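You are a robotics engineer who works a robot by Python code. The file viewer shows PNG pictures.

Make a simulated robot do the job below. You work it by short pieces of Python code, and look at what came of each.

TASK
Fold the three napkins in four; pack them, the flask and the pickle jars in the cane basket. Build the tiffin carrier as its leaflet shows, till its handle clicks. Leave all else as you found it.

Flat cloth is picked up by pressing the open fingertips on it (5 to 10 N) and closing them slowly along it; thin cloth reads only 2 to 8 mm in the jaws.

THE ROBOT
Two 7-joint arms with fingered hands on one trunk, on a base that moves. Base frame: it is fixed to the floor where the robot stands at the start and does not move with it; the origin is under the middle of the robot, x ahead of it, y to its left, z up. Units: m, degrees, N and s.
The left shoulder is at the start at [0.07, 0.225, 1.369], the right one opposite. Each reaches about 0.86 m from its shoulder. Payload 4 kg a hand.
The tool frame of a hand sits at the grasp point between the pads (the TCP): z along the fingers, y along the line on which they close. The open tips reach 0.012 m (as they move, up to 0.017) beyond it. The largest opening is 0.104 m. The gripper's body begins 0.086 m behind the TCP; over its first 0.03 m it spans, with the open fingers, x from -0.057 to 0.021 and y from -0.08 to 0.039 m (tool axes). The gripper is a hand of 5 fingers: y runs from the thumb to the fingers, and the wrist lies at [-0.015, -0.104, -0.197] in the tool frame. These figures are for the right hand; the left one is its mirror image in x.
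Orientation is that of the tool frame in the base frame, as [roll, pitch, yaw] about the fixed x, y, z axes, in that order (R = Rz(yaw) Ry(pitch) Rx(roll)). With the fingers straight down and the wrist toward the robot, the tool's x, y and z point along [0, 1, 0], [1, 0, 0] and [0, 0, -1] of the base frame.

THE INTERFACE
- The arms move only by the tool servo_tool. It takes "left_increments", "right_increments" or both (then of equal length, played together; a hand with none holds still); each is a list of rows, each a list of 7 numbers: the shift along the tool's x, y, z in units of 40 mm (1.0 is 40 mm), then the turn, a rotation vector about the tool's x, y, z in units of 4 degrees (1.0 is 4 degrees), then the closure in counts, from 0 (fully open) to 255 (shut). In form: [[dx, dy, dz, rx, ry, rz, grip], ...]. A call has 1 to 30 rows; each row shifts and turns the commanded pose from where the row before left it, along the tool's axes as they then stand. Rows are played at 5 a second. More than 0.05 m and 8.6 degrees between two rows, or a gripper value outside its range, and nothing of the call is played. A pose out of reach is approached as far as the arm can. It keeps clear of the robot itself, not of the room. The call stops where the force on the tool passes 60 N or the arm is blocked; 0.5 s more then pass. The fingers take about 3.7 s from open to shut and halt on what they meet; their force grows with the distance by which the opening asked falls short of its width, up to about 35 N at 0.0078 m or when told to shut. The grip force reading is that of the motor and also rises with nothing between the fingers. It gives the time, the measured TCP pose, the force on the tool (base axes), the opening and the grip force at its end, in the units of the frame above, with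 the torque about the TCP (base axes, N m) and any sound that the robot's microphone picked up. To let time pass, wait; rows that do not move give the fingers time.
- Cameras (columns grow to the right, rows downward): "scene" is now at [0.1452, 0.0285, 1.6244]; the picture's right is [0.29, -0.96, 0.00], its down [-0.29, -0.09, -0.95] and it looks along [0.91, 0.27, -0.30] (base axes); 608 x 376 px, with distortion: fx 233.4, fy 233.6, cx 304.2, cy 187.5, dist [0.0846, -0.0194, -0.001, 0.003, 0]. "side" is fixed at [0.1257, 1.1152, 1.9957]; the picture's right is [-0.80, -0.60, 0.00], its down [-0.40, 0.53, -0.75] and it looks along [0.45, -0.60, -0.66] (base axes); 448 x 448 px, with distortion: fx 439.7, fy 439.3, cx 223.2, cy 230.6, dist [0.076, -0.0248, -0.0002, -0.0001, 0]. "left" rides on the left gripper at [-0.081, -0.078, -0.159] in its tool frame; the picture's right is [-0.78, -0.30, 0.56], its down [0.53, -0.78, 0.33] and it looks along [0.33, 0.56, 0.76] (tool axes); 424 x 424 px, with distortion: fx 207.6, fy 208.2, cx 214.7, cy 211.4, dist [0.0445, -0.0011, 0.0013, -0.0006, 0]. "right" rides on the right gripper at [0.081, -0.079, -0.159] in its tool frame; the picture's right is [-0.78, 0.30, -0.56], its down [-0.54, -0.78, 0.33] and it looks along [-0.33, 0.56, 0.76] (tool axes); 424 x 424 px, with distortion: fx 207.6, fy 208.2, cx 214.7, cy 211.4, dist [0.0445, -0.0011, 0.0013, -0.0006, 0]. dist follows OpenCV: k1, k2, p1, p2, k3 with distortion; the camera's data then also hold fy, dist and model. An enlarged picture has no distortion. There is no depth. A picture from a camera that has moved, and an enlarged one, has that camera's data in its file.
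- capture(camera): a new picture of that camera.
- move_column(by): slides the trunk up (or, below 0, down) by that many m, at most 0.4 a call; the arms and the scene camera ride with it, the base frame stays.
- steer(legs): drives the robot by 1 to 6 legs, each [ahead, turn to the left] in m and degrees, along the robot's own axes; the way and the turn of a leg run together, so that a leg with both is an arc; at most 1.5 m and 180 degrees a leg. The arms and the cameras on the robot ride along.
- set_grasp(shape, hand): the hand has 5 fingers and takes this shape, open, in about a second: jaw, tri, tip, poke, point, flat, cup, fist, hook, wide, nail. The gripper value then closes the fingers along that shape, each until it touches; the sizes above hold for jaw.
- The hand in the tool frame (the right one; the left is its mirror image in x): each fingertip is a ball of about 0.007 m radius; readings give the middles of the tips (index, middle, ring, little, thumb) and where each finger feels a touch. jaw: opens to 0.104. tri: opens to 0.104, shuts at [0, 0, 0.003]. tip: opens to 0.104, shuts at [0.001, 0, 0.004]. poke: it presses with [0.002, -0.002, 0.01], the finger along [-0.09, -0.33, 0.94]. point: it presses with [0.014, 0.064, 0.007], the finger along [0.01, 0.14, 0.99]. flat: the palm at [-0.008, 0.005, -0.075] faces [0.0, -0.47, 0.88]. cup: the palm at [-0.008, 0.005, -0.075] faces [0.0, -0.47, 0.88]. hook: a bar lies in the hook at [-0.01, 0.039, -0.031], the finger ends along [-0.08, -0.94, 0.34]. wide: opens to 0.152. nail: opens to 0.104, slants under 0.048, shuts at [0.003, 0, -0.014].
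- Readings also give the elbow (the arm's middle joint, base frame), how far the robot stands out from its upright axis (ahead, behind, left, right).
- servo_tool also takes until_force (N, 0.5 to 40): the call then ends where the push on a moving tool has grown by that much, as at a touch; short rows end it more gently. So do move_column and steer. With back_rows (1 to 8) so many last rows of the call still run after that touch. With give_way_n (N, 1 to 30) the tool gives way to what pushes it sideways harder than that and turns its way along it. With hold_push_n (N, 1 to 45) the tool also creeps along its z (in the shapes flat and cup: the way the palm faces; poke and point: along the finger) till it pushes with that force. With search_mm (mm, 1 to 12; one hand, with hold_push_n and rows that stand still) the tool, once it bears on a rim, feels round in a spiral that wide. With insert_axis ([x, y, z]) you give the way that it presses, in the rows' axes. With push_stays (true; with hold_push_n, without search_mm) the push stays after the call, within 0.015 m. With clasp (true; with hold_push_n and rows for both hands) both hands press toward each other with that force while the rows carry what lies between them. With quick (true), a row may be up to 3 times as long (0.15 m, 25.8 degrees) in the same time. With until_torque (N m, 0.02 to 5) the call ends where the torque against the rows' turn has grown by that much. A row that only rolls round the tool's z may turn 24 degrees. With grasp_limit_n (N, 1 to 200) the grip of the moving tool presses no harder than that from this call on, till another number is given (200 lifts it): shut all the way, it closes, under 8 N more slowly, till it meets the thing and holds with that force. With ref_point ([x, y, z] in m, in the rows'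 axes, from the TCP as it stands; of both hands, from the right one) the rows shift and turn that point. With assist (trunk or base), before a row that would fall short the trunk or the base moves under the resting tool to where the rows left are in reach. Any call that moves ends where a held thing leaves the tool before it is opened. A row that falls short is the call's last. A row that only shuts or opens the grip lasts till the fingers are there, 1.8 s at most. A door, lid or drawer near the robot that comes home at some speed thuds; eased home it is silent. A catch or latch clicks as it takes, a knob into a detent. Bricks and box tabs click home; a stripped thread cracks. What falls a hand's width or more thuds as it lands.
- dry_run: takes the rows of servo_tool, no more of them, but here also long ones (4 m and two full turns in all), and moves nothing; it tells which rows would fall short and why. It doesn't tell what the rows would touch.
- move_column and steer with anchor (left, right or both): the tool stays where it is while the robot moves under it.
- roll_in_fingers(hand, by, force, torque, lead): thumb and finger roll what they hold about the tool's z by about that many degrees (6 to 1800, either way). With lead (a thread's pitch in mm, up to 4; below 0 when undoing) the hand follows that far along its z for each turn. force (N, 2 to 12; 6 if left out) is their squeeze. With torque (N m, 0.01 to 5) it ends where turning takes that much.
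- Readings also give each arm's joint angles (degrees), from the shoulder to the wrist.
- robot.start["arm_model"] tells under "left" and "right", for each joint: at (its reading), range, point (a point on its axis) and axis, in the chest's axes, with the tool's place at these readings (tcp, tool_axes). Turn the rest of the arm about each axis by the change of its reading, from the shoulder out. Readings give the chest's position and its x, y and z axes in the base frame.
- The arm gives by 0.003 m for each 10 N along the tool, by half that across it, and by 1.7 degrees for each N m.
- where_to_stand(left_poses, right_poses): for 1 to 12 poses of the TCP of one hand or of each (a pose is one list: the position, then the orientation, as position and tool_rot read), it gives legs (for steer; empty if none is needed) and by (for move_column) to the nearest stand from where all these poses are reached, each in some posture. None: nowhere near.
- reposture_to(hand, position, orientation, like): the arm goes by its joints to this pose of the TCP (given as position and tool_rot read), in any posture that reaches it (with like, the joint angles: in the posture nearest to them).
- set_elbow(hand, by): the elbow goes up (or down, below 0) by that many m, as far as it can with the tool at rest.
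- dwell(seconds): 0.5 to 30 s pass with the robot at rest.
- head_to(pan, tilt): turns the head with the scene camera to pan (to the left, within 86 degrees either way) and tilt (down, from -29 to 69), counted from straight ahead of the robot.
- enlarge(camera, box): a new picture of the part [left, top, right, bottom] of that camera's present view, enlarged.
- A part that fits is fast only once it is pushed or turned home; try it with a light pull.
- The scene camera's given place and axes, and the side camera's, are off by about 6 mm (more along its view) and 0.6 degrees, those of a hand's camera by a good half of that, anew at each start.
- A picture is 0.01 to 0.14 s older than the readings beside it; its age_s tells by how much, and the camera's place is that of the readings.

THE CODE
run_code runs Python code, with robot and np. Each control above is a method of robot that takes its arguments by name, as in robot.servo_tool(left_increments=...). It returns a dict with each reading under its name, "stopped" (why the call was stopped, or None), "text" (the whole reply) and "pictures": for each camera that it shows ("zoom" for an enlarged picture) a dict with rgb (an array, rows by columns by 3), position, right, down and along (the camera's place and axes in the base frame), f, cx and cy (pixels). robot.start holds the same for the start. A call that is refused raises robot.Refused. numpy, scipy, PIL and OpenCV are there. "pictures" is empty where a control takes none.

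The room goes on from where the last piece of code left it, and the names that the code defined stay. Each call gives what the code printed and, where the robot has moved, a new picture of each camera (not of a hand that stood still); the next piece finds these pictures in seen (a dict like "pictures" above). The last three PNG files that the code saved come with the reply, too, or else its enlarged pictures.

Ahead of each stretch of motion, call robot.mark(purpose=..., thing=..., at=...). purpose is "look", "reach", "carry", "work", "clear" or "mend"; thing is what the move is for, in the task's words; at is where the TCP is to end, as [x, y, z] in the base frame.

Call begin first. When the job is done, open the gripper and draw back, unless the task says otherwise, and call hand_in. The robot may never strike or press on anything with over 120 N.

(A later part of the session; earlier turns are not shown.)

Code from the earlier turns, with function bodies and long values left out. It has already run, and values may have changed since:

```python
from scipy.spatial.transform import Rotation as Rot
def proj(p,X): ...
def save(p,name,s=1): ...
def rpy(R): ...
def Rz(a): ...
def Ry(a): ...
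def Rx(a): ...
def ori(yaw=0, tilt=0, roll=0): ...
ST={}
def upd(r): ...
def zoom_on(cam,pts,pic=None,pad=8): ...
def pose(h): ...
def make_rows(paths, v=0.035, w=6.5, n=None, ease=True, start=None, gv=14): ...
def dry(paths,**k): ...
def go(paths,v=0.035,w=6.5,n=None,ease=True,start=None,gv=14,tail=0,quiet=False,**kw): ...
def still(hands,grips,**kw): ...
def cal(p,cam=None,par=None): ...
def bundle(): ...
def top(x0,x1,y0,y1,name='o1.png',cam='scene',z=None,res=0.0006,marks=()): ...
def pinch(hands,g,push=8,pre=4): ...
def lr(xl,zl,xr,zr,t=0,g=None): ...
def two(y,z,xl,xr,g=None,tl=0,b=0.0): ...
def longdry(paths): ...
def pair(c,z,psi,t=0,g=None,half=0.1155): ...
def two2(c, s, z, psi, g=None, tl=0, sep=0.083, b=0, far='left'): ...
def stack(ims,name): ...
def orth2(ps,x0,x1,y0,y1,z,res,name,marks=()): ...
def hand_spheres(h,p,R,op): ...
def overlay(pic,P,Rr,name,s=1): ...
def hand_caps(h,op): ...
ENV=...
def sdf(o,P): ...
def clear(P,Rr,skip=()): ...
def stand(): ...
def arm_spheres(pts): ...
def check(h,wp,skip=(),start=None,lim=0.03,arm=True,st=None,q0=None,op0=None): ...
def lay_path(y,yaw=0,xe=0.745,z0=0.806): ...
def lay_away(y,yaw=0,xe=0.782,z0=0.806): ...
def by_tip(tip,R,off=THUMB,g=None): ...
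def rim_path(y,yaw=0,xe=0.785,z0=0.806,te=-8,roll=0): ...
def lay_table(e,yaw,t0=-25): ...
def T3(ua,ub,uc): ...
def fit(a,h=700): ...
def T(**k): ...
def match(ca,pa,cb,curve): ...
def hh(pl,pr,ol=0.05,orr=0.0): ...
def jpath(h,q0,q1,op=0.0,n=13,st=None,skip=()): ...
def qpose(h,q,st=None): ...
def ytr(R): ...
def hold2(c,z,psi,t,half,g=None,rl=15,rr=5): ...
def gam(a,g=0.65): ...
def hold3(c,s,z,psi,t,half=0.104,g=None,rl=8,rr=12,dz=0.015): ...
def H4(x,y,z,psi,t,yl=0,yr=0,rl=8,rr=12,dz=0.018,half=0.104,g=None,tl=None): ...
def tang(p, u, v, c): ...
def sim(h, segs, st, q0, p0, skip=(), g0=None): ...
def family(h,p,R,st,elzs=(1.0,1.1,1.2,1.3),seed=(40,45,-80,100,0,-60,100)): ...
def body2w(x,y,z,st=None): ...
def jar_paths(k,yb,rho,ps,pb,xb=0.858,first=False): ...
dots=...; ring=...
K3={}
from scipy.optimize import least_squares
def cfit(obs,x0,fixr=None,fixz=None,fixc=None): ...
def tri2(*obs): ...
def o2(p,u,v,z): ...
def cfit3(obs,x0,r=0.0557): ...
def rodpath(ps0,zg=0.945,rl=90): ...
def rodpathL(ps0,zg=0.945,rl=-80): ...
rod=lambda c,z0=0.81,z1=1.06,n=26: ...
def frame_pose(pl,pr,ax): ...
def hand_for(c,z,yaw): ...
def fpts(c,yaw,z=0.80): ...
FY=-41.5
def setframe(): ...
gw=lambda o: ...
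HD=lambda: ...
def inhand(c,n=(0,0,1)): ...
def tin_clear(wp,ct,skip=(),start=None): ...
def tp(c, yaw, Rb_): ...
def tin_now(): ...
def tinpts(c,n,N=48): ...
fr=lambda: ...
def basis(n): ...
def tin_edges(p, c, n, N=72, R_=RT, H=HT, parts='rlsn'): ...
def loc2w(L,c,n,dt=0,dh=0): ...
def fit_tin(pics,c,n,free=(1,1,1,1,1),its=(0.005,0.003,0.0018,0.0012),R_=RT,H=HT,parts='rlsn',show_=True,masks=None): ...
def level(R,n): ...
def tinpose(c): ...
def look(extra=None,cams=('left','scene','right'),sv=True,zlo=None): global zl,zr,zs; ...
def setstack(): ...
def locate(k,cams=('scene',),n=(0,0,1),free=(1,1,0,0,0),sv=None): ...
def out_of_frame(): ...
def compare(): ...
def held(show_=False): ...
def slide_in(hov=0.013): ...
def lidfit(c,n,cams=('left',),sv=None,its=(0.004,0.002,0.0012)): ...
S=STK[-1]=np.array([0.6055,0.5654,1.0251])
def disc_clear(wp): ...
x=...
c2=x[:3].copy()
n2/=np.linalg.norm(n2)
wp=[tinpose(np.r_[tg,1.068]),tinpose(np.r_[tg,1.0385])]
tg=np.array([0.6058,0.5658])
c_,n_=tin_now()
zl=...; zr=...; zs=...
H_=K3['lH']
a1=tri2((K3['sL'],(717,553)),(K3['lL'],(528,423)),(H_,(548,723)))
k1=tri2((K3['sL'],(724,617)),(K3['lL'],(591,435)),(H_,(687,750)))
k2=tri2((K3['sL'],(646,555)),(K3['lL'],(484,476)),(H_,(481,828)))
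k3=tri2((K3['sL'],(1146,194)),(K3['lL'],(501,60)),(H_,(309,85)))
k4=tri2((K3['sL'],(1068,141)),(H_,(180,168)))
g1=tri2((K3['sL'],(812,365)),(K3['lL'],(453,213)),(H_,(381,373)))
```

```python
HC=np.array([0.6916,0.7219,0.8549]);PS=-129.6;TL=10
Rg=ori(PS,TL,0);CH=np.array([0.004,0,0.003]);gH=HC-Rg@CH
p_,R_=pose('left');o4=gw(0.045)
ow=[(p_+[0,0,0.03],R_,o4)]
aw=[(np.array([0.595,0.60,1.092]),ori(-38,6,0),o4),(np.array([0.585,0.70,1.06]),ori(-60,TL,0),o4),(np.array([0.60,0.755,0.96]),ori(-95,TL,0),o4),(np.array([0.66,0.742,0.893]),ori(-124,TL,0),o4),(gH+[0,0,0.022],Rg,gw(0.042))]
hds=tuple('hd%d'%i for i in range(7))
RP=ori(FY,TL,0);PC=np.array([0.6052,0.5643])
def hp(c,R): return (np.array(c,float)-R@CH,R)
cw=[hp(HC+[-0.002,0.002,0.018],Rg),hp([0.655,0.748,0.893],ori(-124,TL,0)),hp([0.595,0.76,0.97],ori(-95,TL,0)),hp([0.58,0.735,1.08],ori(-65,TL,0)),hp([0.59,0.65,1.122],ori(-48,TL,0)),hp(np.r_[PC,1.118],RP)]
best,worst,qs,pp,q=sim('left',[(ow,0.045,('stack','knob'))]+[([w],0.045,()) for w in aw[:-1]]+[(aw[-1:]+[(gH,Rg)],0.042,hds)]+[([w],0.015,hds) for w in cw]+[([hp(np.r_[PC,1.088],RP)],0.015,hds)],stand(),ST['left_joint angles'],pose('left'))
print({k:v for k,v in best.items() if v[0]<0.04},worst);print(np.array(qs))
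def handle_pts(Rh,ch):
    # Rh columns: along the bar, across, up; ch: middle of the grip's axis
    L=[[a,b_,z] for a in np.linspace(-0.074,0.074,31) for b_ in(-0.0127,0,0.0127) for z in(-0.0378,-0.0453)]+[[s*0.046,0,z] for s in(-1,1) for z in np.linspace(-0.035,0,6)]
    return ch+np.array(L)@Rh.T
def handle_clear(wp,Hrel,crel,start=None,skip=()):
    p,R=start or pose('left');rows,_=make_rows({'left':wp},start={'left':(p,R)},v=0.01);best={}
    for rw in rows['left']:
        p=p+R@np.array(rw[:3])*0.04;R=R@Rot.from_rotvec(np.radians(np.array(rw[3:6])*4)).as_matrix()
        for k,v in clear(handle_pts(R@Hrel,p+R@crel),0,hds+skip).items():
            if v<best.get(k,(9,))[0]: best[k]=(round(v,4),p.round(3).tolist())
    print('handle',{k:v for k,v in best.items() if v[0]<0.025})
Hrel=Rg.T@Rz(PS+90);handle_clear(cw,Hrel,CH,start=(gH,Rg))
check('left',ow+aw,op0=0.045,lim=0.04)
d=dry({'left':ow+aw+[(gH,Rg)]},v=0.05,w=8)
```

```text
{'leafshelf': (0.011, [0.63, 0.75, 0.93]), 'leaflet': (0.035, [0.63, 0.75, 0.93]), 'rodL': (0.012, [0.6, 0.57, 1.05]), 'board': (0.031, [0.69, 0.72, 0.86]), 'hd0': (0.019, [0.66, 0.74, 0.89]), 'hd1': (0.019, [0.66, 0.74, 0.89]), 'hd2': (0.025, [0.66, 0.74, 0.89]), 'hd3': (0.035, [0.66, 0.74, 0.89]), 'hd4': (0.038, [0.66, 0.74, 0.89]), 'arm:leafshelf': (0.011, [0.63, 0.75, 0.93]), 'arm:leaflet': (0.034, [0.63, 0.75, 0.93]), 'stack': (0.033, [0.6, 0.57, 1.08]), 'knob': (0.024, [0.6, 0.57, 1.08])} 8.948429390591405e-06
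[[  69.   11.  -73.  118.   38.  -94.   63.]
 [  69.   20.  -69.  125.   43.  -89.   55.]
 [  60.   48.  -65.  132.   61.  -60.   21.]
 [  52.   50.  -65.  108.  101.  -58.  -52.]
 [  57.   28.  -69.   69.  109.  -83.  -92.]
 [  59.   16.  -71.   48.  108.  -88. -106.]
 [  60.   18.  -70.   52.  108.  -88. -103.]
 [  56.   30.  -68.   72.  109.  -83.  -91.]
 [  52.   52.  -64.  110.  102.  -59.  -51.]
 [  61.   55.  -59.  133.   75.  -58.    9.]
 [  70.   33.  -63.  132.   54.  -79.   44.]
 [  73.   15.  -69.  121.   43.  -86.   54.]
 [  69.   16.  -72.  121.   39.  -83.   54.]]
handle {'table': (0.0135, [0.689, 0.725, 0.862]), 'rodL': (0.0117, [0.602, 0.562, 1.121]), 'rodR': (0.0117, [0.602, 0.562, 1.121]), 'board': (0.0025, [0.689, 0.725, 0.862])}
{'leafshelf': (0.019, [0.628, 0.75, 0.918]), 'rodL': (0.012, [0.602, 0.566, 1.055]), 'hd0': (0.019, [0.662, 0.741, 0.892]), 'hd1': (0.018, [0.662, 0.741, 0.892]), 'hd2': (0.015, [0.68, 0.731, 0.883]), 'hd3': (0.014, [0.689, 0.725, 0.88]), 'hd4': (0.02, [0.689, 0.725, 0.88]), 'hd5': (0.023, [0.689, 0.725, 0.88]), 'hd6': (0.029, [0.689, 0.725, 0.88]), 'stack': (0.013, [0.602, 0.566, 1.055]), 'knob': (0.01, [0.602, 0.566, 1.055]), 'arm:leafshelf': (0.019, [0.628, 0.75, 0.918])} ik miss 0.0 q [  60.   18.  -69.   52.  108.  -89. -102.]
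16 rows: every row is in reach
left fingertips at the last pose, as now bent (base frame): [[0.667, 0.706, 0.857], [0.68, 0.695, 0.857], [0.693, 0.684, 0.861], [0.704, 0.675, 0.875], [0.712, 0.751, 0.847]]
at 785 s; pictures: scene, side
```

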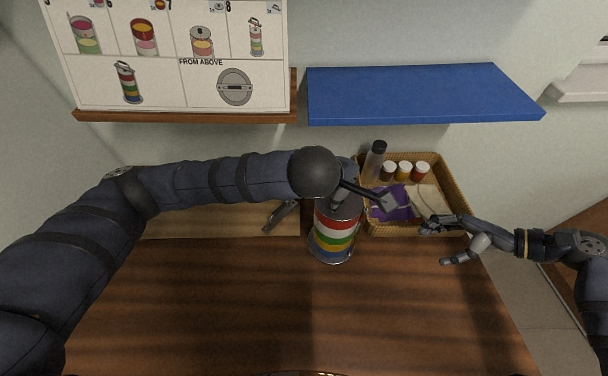

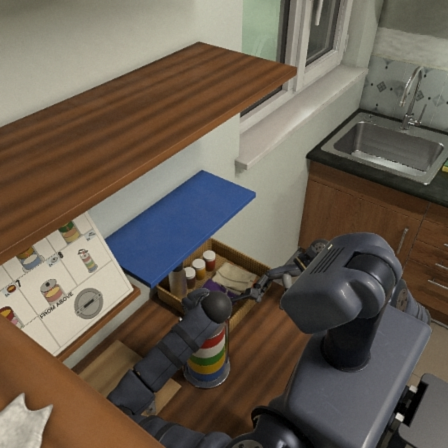

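```python
TL=14;Rg=ori(PS,TL,0);gH=HC-Rg@CH;RP=ori(FY,TL,0);Hrel=Rg.T@Rz(PS+90)
aw=[(np.array([0.595,0.60,1.092]),ori(-38,7,0),o4),(np.array([0.58,0.705,1.05]),ori(-60,TL,0),o4),(np.array([0.585,0.76,0.935]),ori(-92,TL,0),o4),(np.array([0.635,0.755,0.89]),ori(-117,TL,0),o4),(gH+[0,0,0.022],Rg,gw(0.042))]
cw=[hp(HC+[-0.003,0.002,0.016],Rg),hp([0.635,0.757,0.885],ori(-118,TL,0)),hp([0.582,0.765,0.94],ori(-94,TL,0)),hp([0.572,0.74,1.07],ori(-66,TL,0)),hp([0.585,0.655,1.122],ori(-48,TL,0)),hp(np.r_[PC,1.118],RP)]
best,worst,qs,pp,q=sim('left',[(ow,0.045,('stack','knob')),(aw,0.045,hds),([(gH,Rg)],0.042,hds),(cw,0.015,hds),([hp(np.r_[PC,1.088],RP)],0.015,hds)],stand(),ST['left_joint angles'],pose('left'))
print({k:v for k,v in best.items() if v[0]<0.04},worst);print(np.array(qs))
handle_clear(cw,Hrel,CH,start=(gH,Rg))
check('left',ow+aw,op0=0.045,lim=0.03)
d=dry({'left':ow+aw+[(gH,Rg)]},v=0.05,w=8)
```

```text
{'rodL': (0.012, [0.6, 0.57, 1.05]), 'board': (0.029, [0.69, 0.73, 0.86]), 'arm:leafshelf': (0.038, [0.69, 0.73, 0.88]), 'stack': (0.037, [0.6, 0.57, 1.08]), 'knob': (0.027, [0.6, 0.57, 1.08])} 1.1432874150730862e-05
[[  69.   11.  -73.  118.   38.  -94.   63.]
 [  61.   17.  -71.   47.  113.  -90. -106.]
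 [  60.   15.  -72.   42.  112.  -90. -110.]
 [  70.   16.  -69.  124.   38.  -84.   54.]
 [  67.   17.  -72.  124.   34.  -82.   55.]]
handle {'table': (0.0136, [0.689, 0.725, 0.862]), 'rodL': (0.0117, [0.602, 0.562, 1.121]), 'rodR': (0.0117, [0.602, 0.562, 1.121]), 'board': (0.0026, [0.689, 0.725, 0.862])}
{'rodL': (0.012, [0.602, 0.566, 1.055]), 'hd0': (0.011, [0.659, 0.744, 0.884]), 'hd1': (0.013, [0.659, 0.744, 0.884]), 'hd2': (0.012, [0.679, 0.731, 0.881]), 'hd3': (0.013, [0.689, 0.725, 0.88]), 'hd4': (0.019, [0.689, 0.725, 0.88]), 'hd5': (0.024, [0.689, 0.725, 0.88]), 'hd6': (0.029, [0.689, 0.725, 0.88]), 'stack': (0.012, [0.602, 0.566, 1.055]), 'knob': (0.01, [0.602, 0.566, 1.055])} ik miss 0.0 q [  61.   17.  -71.   47.  113.  -90. -106.]
16 rows: every row is in reach
left fingertips at the last pose, as now bent (base frame): [[0.667, 0.706, 0.859], [0.68, 0.695, 0.859], [0.693, 0.684, 0.863], [0.705, 0.676, 0.877], [0.712, 0.75, 0.845]]
at 785 s; pictures: scene, side
```

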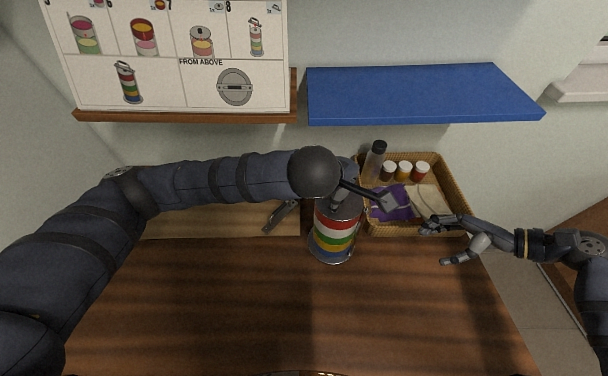

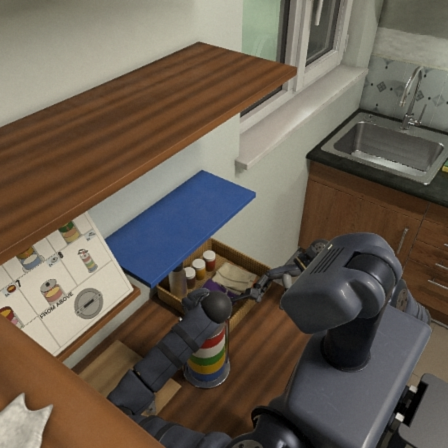

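```python
r=go({'left':ow},v=0.018,quiet=True)
robot.mark(purpose='reach',thing='handle of the tiffin carrier',at=gH.tolist())
if not r['stopped']: r=go({'left':aw},v=0.03,w=6)
def handle_marks(Rh,ch):
    t=np.linspace(0,2*np.pi,10,endpoint=False)
    L=[[a*0.0742,b_*0.0127,-0.0378] for a in(-1,1) for b_ in(-1,1)]+[[s*0.064+0.0045*np.cos(k),0.0045*np.sin(k),-0.0378] for s in(-1,1) for k in t]+[[s*0.0285,0.0075*np.cos(k),0.0075*np.sin(k)] for s in(-1,1) for k in t]
    return ch+np.array(L)@Rh.T
M=handle_marks(Rz(PS+90),HC);zl=cal(zoom_on('left',M,pad=8),'left');dots(zl,M,'a.png')
P=np.vstack([ring(PC,0.075,1.07),ring(PC,0.075,1.01)])
K6={k:cal(zoom_on(k,P,pad=4),k) for k in('scene','right','side')};save(K6['scene'],'b.png',2);save(K6['right'],'c.png',2)
```

```text
t 790.8 stopped: None | base [0.1668, 0.6622, -0.7] chest z 1.2714
  left [0.6896, 0.7247, 0.8801] [165.7, -0.1, -40.0] F [0.0, -1.2, 0.3] M [0.12, 0.1, -0.04] open 0.0423 gf 0.0 q [61.5, 16.9, -73.0, 46.4, 114.7, -90.1, -106.9] el [0.526, 0.96, 1.123]
  * left joints allow a turn about the tool's z of [70.0, -260.0]
  * stops so far 2
at 791 s; pictures: scene, left, side, a.png, b.png, c.png
```

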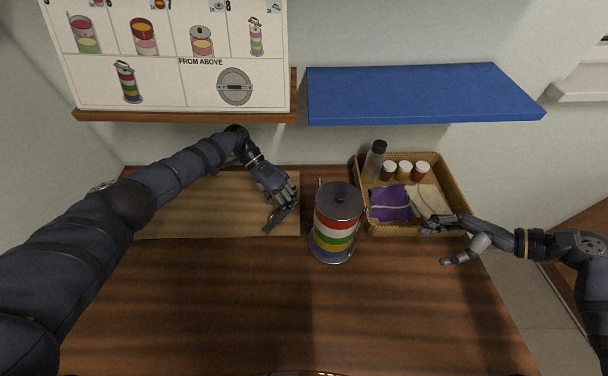

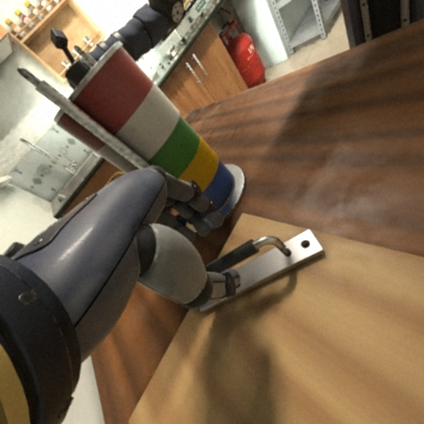

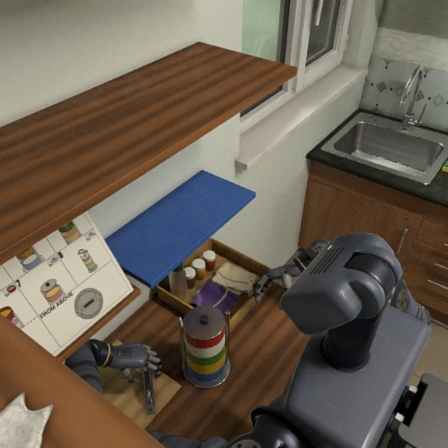

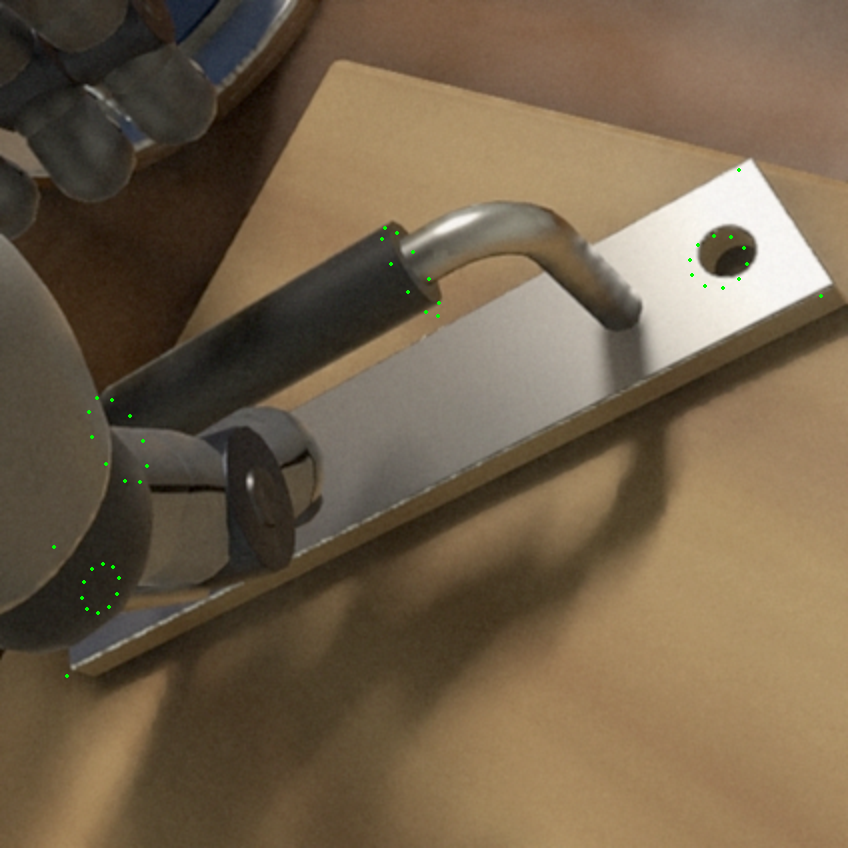

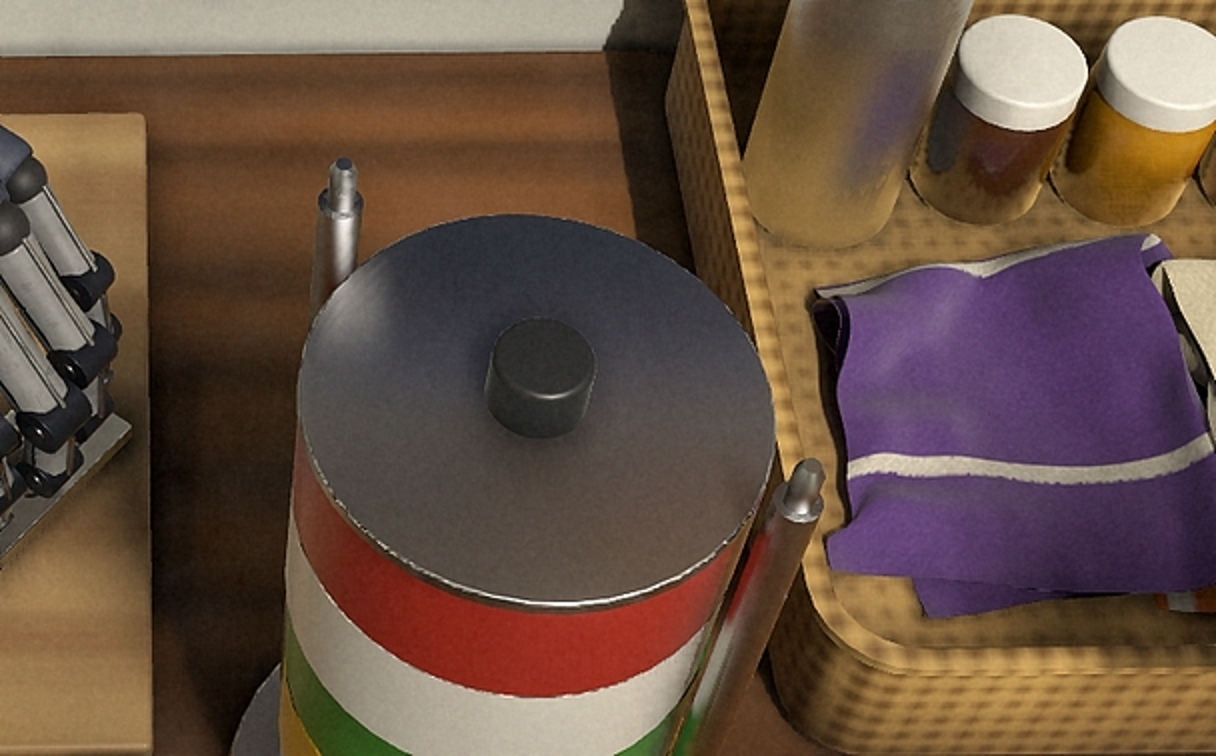

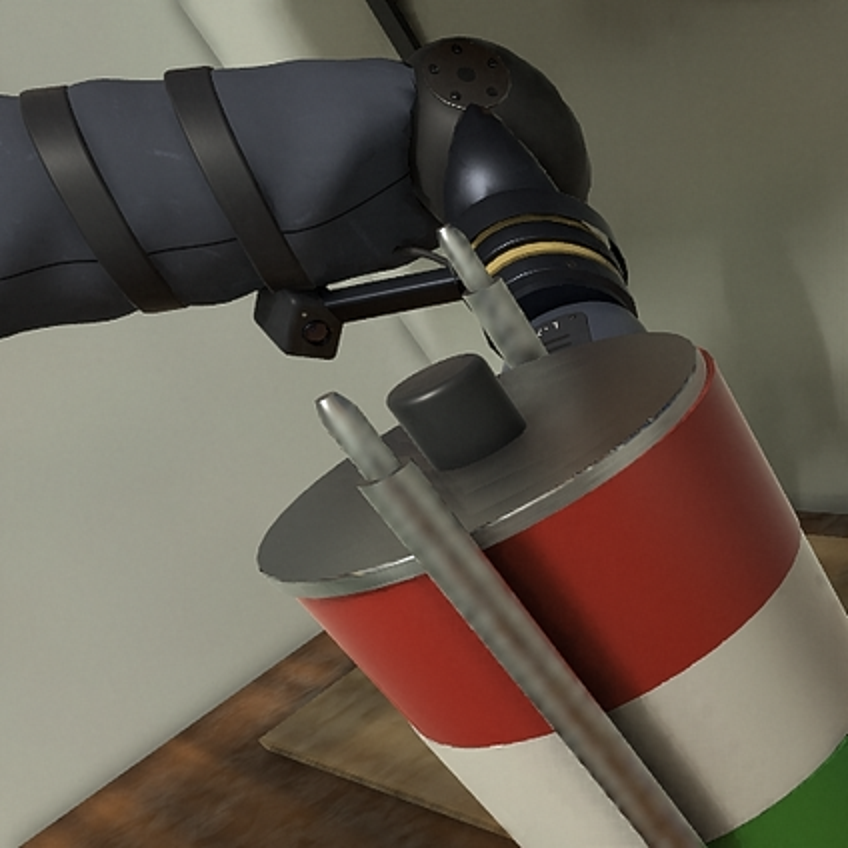

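```python
ax=Rz(PS+90)[:,0];print(ax)
for uv,m in(((727,251),HC-0.064*ax+[0,0,-0.0378]),((751,158),M[0]),((832,285),M[1]),((72,667),M[3])):
    print(o2(zl,*uv,m[2]).round(4),m.round(4))
print(o2(zl,416,262,0.8549),HC-0.0285*ax)
pl_=tri2((K6['scene'],(343,164)),(K6['right'],(445,229)));pr_=tri2((K6['scene'],(809,466)),(K6['right'],(324,397)))
print((pl_+pr_)/2,np.degrees(np.arctan2(*(pl_-pr_)[1::-1]))-90,np.linalg.norm(pl_-pr_))
x=cfit3([(K6['scene'],[(298,400),(350,275),(510,214),(680,260),(775,420),(720,555),(570,604),(420,570),(325,490)],0),(K6['right'],[(258,560),(300,502),(560,350),(660,333),(698,355),(640,440),(510,520),(330,582)],0)],[0.604,0.566,1.029,0,0],r=0.0558)
kk=tri2((K6['scene'],(543,357)),(K6['right'],(436,381)))
```

```text
[ 0.7705 -0.6374 -0.    ]
[0.6402 0.7634 0.8171] [0.6423 0.7627 0.8171]
[0.6239 0.7605 0.8171] [0.6263 0.7594 0.8171]
[0.6405 0.7799 0.8171] [0.6425 0.779  0.8171]
[0.755  0.6845 0.8171] [0.7569 0.6844 0.8171]
[0.6681 0.7402 0.8549] [0.6696 0.7401 0.8549]
[0.6492 0.6112 1.0601] [np.float64(0.1), np.float64(0.1)]
[0.5638 0.5164 1.0606] [np.float64(0.5), np.float64(0.5)]
[0.6065 0.5638 1.0603] -42.0377158487461 0.1275984186730185
[ 0.6044  0.5663  1.0283 -0.0039 -0.0063] tilt 0.4 dir -122.0 rms 0.81
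[0.6046 0.5667 1.0438] [np.float64(0.0), np.float64(0.0)]
at 791 s; pictures: none, as the robot has not moved
```

```python
HC=np.array([0.6902,0.7224,0.8549]);CH=np.array([0.004,0,0.0025]);gH=HC-Rg@CH
r=go({'left':[(gH,Rg,gw(0.034))]},v=0.012,quiet=True)
r=still('left',[gw(0.004)]*3,grasp_limit_n=25);print(ST['left_fingertips'])
M=handle_marks(Rz(PS+90),HC);zl=cal(zoom_on('left',M,pad=8),'left');dots(zl,M,'a.png')
zs=cal(zoom_on('scene',M,pad=6),'scene');dots(zs,M,'b.png')
```

```text
t 794.2 stopped: None | base [0.1668, 0.6622, -0.7] chest z 1.2714
  left [0.6883, 0.7247, 0.857] [166.5, -0.1, -39.4] F [0.3, -0.5, 2.3] M [0.29, -0.16, 0.05] open 0.0081 gf 20.3 q [59.9, 15.7, -73.1, 44.0, 113.2, -88.6, -108.9] el [0.523, 0.954, 1.115]
  * left_mean force [0.39, -0.53, 2.41]
  * left_touch [[-0.0068, 0.009, 0.0024], [0.01, 0.0062, 0.0033], [0.0271, 0.0029, 0.0003], None, [-0.0007, -0.0057, 0.0017]]
  * right_mean force [-2.03, 0.51, -0.79]
  * left joints allow a turn about the tool's z of [40.0, -80.0]
  * stops so far 2
[[-0.0061, 0.0137, 0.0044], [0.0113, 0.0101, 0.0046], [0.0276, 0.0078, -0.0004], [0.0432, 0.0086, -0.0128], [-0.0019, -0.0114, 0.003]]
at 794 s; pictures: scene, left, side, a.png, b.png
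```

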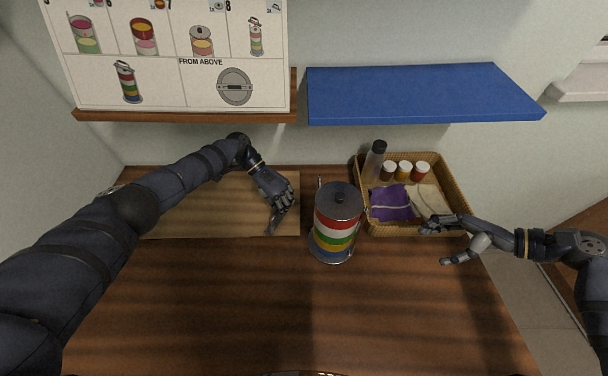

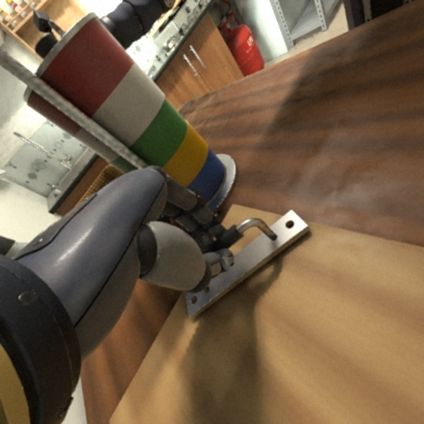

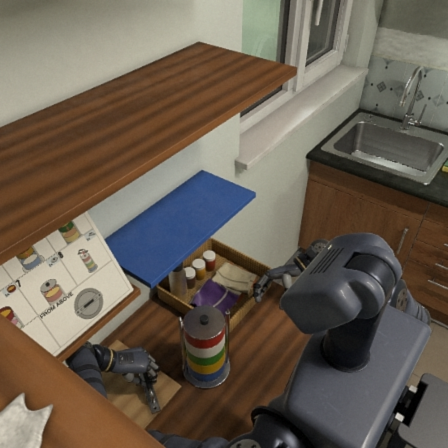

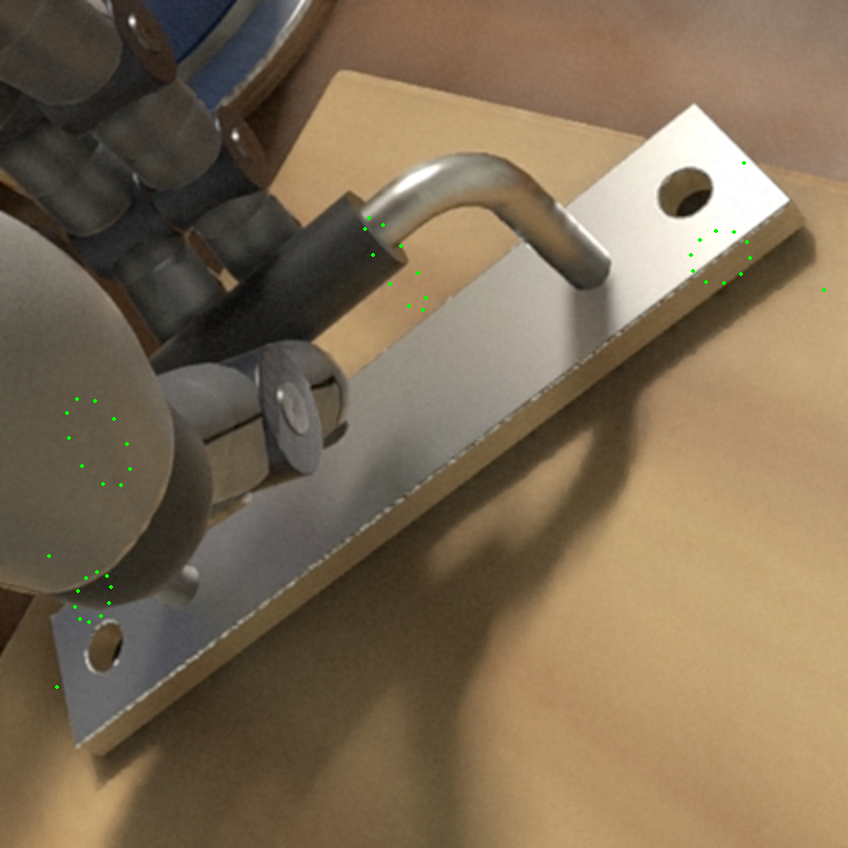

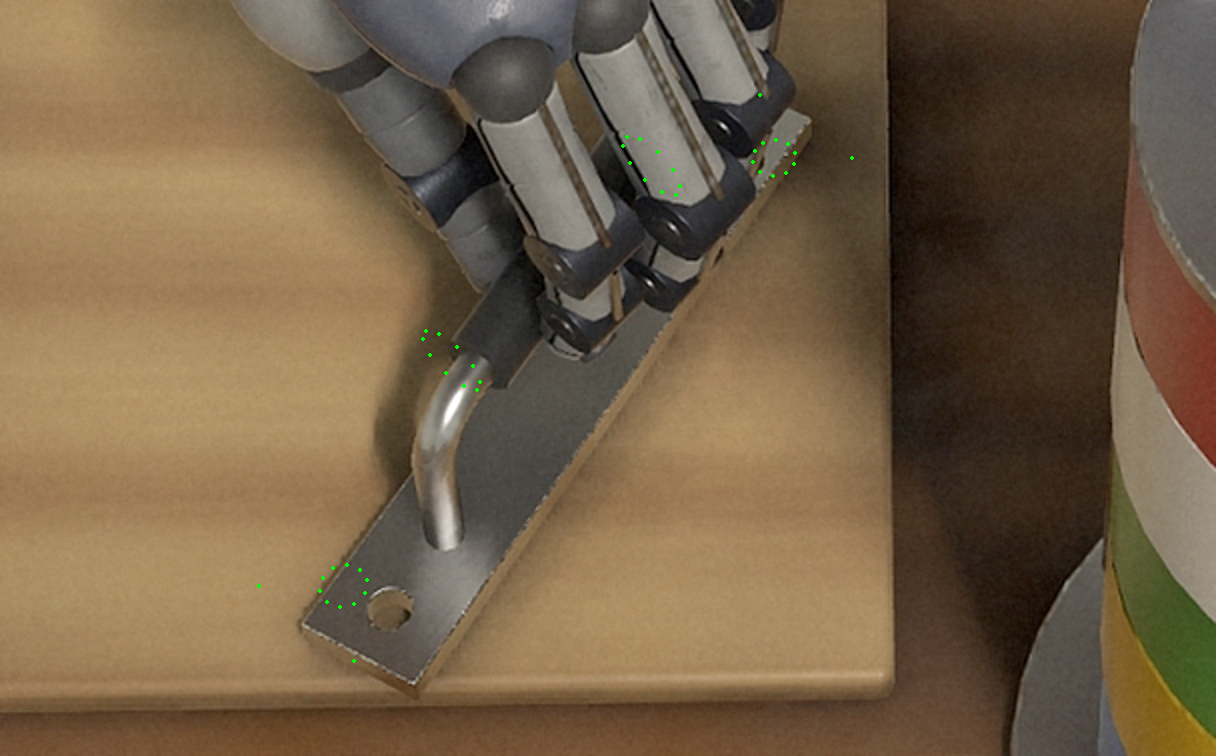

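```python
ZB=-0.0378;HL={'hn':[-0.064,0,ZB],'hf':[0.064,0,ZB],'nm':[-0.0742,-0.0127,ZB],'np':[-0.0742,0.0127,ZB],'fm':[0.0742,-0.0127,ZB],'fp':[0.0742,0.0127,ZB],'gn':[-0.0285,0,0],'gf':[0.0285,0,0]}
for k in('nm','np','fm','fp'): HL[k+'b']=HL[k][:2]+[ZB-0.0075]
def hfit(obs,Rh,ch):
    def f(x):
        R=Rot.from_rotvec(x[3:]).as_matrix()@Rh;c=ch+x[:3];e=[]
        for p,d in obs:
            P=c+np.array([HL[k] for k in d])@R.T;uv=(np.array(list(d.values()))+0.5)/2-0.5
            e.append(((proj(p,P)-uv)*((P-p['position'])@p['along'])[:,None]/p['f']).ravel()*1000)
        return np.concatenate(e)
    s=least_squares(f,np.zeros(6),x_scale=[1e-3]*3+[0.02]*3);R=Rot.from_rotvec(s.x[3:]).as_matrix()@Rh;c=ch+s.x[:3]
    print('c',c.round(4),'rpy',np.round(rpy(R),1),'rms mm',np.sqrt(np.mean(s.fun**2)).round(2));return R,c
oL=(zl,dict(hn=(685,192),nm=(695,104),np=(790,200),hf=(103,646),fm=(51,618),fp=(76,745),gn=(378,228)))
oS=(zs,dict(hn=(390,608),nm=(414,684),np=(301,625),fm=(810,118)))
Rh,ch=hfit([oL,oS],Rz(PS+90),HC);Rh,ch=hfit([oL],Rh,ch)
p_,R_=pose('left');Hrel=R_.T@Rh;crel=R_.T@(ch-p_);print(crel)
def hpose(c,yaw):
    R=Rz(yaw)@Hrel.T;return (np.array(c,float)-R@crel,R)
PC=np.array([0.6060,0.5640]);PY=48.2;y0=rpy(Rh)[2];print(y0,ytr(hpose(np.r_[PC,1.1],PY)[1]))
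cw=[hpose(ch+[-0.003,0.002,0.016],y0),hpose([0.635,0.757,0.885],y0+11),hpose([0.582,0.765,0.94],y0+33),hpose([0.572,0.745,1.07],y0+57),hpose([0.585,0.655,1.124],PY-6),hpose(np.r_[PC,1.118],PY)]
handle_clear(cw,Hrel,crel);check('left',cw+[hpose(np.r_[PC,1.088],PY)],op0=0.015,lim=0.04,skip=hds)
d=dry({'left':cw+[hpose(np.r_[PC,1.08],PY)]},v=0.05)
```

```text
c [0.6895 0.7222 0.8566] rpy [  0.2   0.7 -29.6] rms mm 0.56
c [0.6894 0.7227 0.8573] rpy [  0.8   1.1 -30. ] rms mm 0.18
[ 0.0021  0.0009 -0.0001]
-29.96709576651628 [-51.  14.   1.]
handle {'table': (0.0149, [0.688, 0.725, 0.861]), 'rodL': (0.0117, [0.604, 0.563, 1.118]), 'rodR': (0.0117, [0.604, 0.563, 1.118]), 'board': (0.0039, [0.688, 0.725, 0.861])}
{'knob': (0.027, [0.604, 0.563, 1.088])} ik miss 0.0 q [ 68.  21. -72. 122.  41. -72.  45.]
21 rows: every row is in reach
left fingertips at the last pose, as now bent (base frame): [[0.609, 0.55, 1.079], [0.62, 0.562, 1.079], [0.631, 0.575, 1.083], [0.641, 0.586, 1.096], [0.597, 0.57, 1.075]]
at 794 s; pictures: scene, side
```

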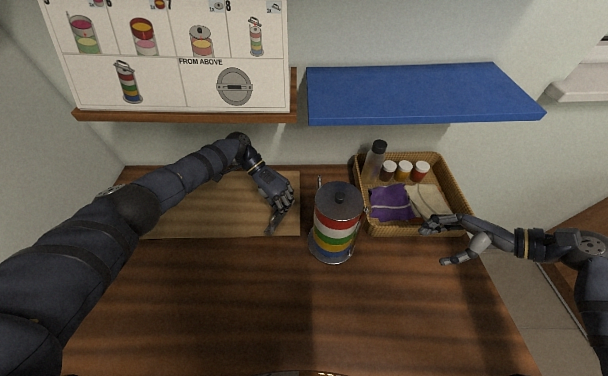

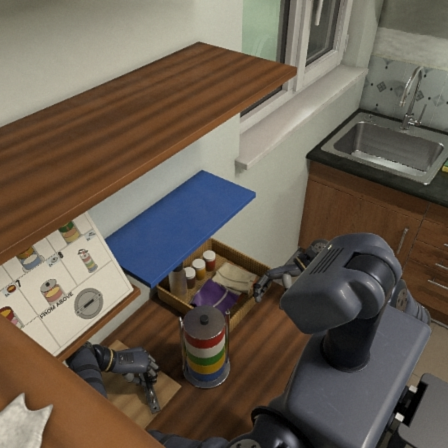

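```python
robot.mark(purpose='carry',thing='handle onto the pins of the tiffin frame',at=hpose(np.r_[PC,1.092],PY)[0].tolist())
def hnow():
    p,R=pose('left');return R@Hrel,p+R@crel
r=go({'left':cw[:1]},v=0.01,quiet=True);print(ST['left_touch'],ST['left_opening'],ST['left_finger_force'])
if not r['stopped'] and ST['left_opening']>0.005:
    r=go({'left':cw[1:]},v=0.027,w=6)
def hlook():
    global zl,zr,zs
    M=handle_marks(*hnow());pins=np.array([pl_,pr_]);P=np.vstack([M,pins,pins-[0,0,0.016]])
    zl,zr,zs=[cal(zoom_on(k,P,pad=6),k) for k in('left','right','scene')]
    for z,s in((zl,'a.png'),(zr,'b.png'),(zs,'c.png')): dots(z,np.vstack([M,pins]),s)
hlook()
```

```text
[[-0.0068, 0.0082, 0.0038], [0.0097, 0.0057, 0.0024], [0.0269, 0.0043, -0.0001], None, [-0.0008, -0.0056, 0.0022]] 0.0085 21.1
t 800.2 stopped: None | base [0.1668, 0.6622, -0.7] chest z 1.2726
  left [0.6045, 0.5621, 1.1171] [165.8, -1.5, 39.0] F [-1.3, 0.2, -0.8] M [-0.21, 0.06, 0.03] open 0.0085 gf 20.7 q [74.6, 20.8, -73.2, 122.4, 45.2, -72.4, 47.8] el [0.547, 0.982, 1.195]
  * left_touch [[-0.0053, 0.0079, 0.0026], [0.0112, 0.005, 0.0027], [0.0271, 0.0044, -0.0003], None, [0.0003, -0.0076, 0.0025]]
  * left joints allow a turn about the tool's z of [210.0, -120.0]
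  * stops so far 2
at 800 s; pictures: scene, left, side, a.png, b.png, c.png
```

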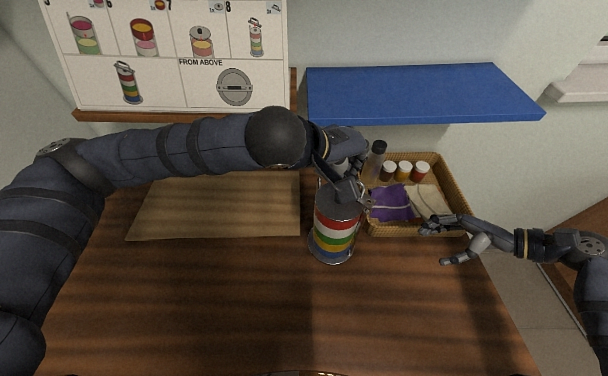

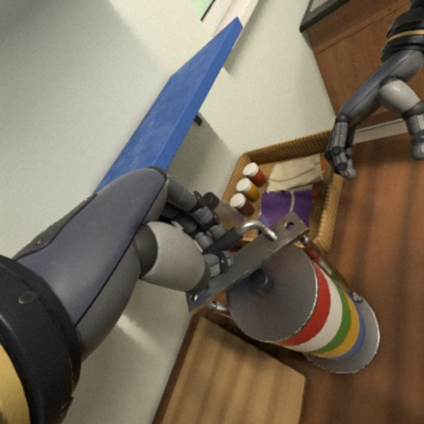

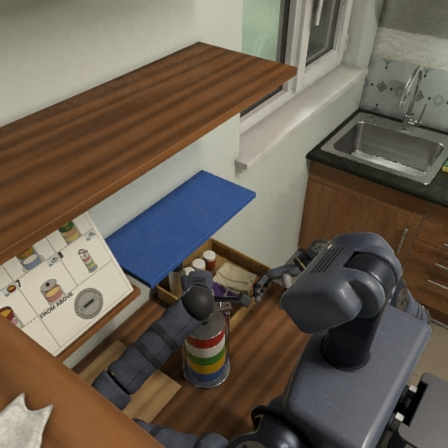

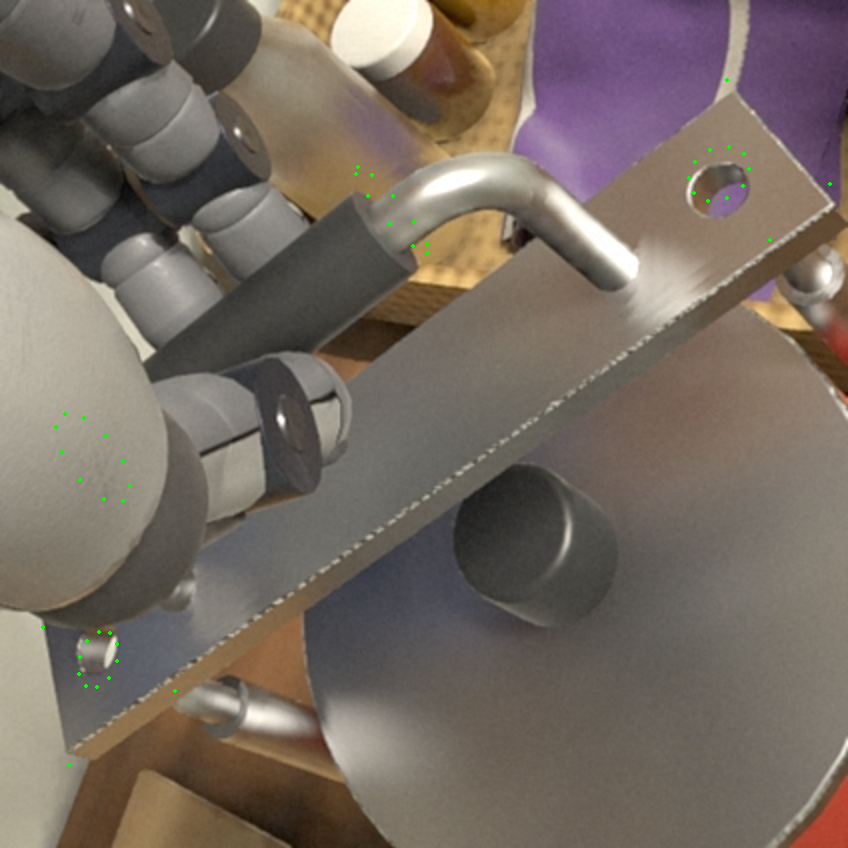

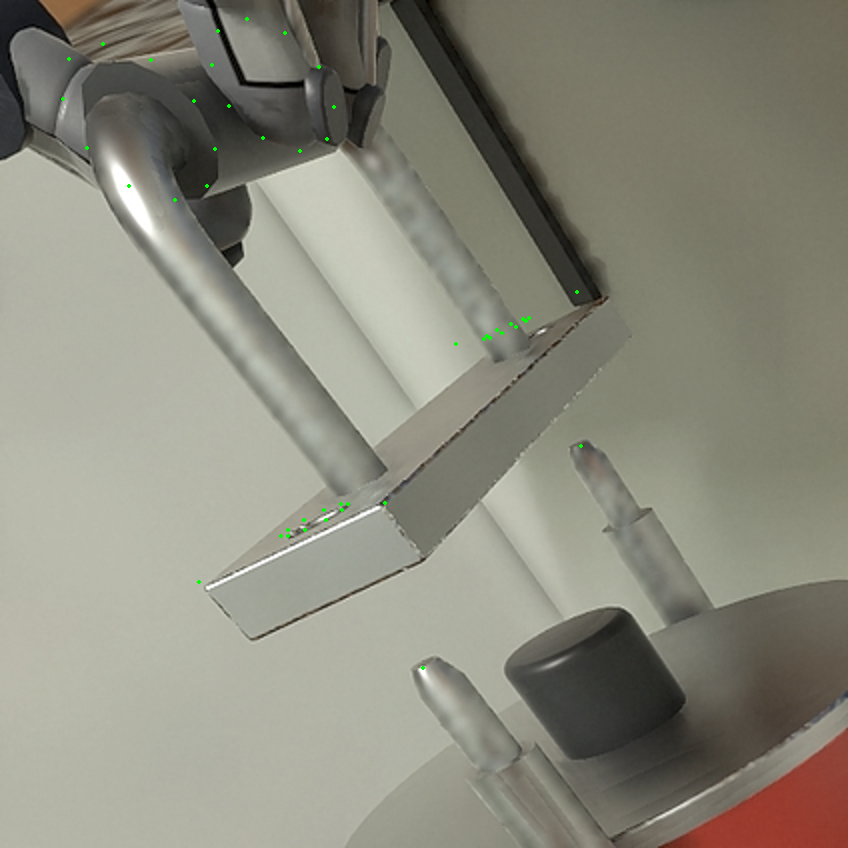

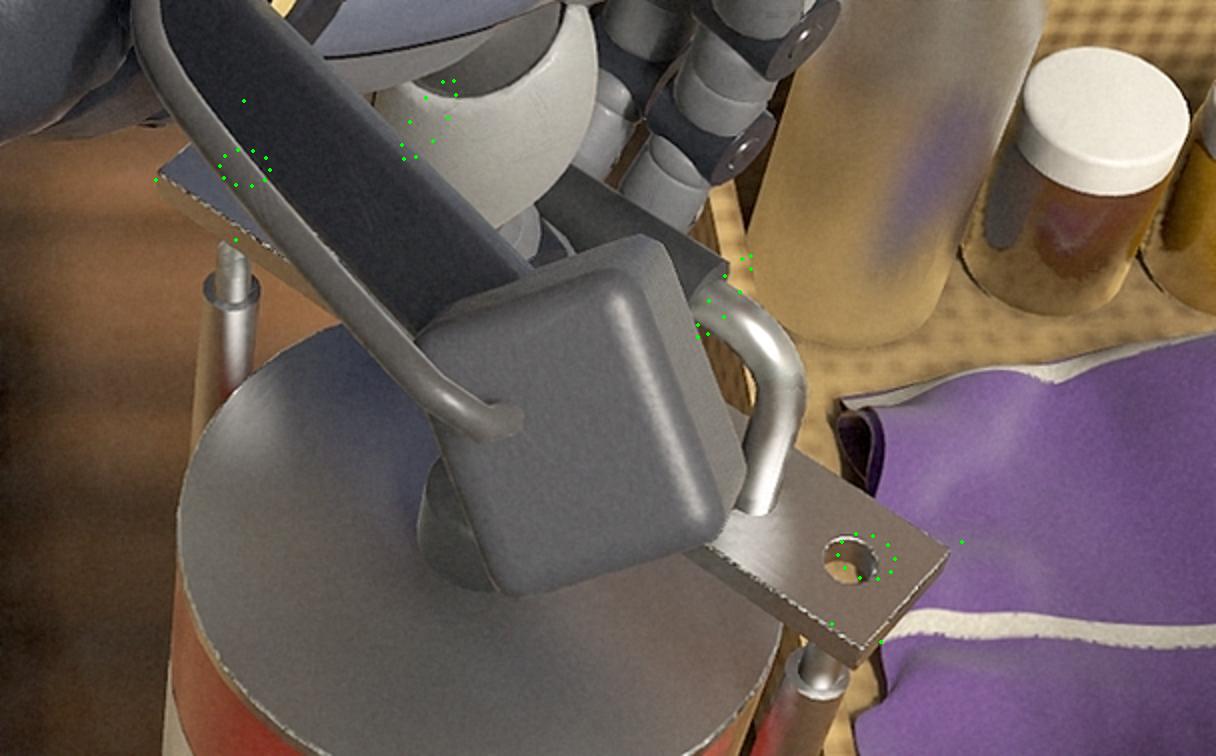

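```python
oL=(zl,dict(hn=(717,189),nm=(736,92),np=(833,205),hf=(97,653),fp=(70,752),gn=(386,231)))
oR=(zr,dict(np=(206,588),nm=(383,503),npb=(253,638),nmb=(424,558),fm=(607,298),fmb=(632,333),hn=(316,522)))
oS=(zs,dict(hn=(850,560),nm=(948,552),np=(862,650),fp=(159,173)))
Rh,ch=hnow();print(ch,rpy(Rh))
hfit([oL],Rh,ch);hfit([oR],Rh,ch);hfit([oL,oS],Rh,ch);Rh,ch=hfit([oL,oR,oS],Rh,ch)
sl_=tri2((zl,(228,706)),(zr,(628,520)),(zs,(231,291)));sr_=tri2((zl,(812,276)),(zr,(505,762)),(zs,(818,672)))
print((sl_+sr_)/2,np.degrees(np.arctan2(*(sl_-sr_)[1::-1])),np.linalg.norm(sl_-sr_))
for k,s in(('hf',sl_),('hn',sr_)):
    q=ch+Rh@(np.array(HL[k])+[0,0,-0.0075]);print(k,(1000*(q-s)).round(1))
print(tang(zr,253/2,638/2,(ch+Rh@HL['np'])[:2]),tang(zr,206/2,588/2,(ch+Rh@HL['np'])[:2]))
```

```text
[0.6067 0.5628 1.1175] [-0.1215 -0.1796 48.4158]
c [0.6072 0.5651 1.1169] rpy [-1.5  1.2 45.7] rms mm 0.28
c [0.6106 0.5685 1.1158] rpy [-1.8  0.5 46. ] rms mm 0.52
c [0.6072 0.5648 1.1168] rpy [-1.3  1.  45.8] rms mm 0.29
c [0.6077 0.5647 1.1159] rpy [-2.5  0.6 46.2] rms mm 0.66
[0.6486 0.6108 1.0463] [np.float64(0.3), np.float64(0.3), np.float64(0.4)]
[0.5636 0.5156 1.0461] [np.float64(0.7), np.float64(0.9), np.float64(0.2)]
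[0.6061 0.5632 1.0462] 48.23451340742495 0.12768624900090167
hf [ 4.5 -1.6 23.7]
hn [ 1.   1.2 25.2]
(0.0011, 1.0718) (0.0007, 1.0783)
at 800 s; pictures: none, as the robot has not moved
```

```python
ch=np.array([0.6074,0.5648,1.1163]);Rh=Rz(46.0)@Ry(0.9)@Rx(-1.8)
p_,R_=pose('left');Hrel=R_.T@Rh;crel=R_.T@(ch-p_);print(crel)
PC=np.array([0.6061,0.5634]);PY=48.2
r=go({'left':[hpose(np.r_[PC,1.1075],PY)]},v=0.005,w=1.5)
hlook()
```

```text
[ 0.0039 -0.0005  0.0008]
t 801.2 stopped: None | base [0.1669, 0.6622, -0.7] chest z 1.2726
  left [0.6042, 0.5608, 1.1082] [167.9, -2.1, 41.1] F [-0.1, 0.9, 0.3] M [-0.16, 0.13, 0.12] open 0.0083 gf 20.4 q [74.8, 19.0, -74.3, 121.5, 44.3, -75.4, 49.7] el [0.55, 0.972, 1.195]
  * left_touch [[-0.0077, 0.0072, 0.0022], [0.0096, 0.0042, 0.0034], [0.028, 0.0045, 0.0013], None, [0.0008, -0.007, 0.0017]]
  * left joints allow a turn about the tool's z of [210.0, -120.0]
  * stops so far 2
at 801 s; pictures: scene, left, side, a.png, b.png, c.png
```

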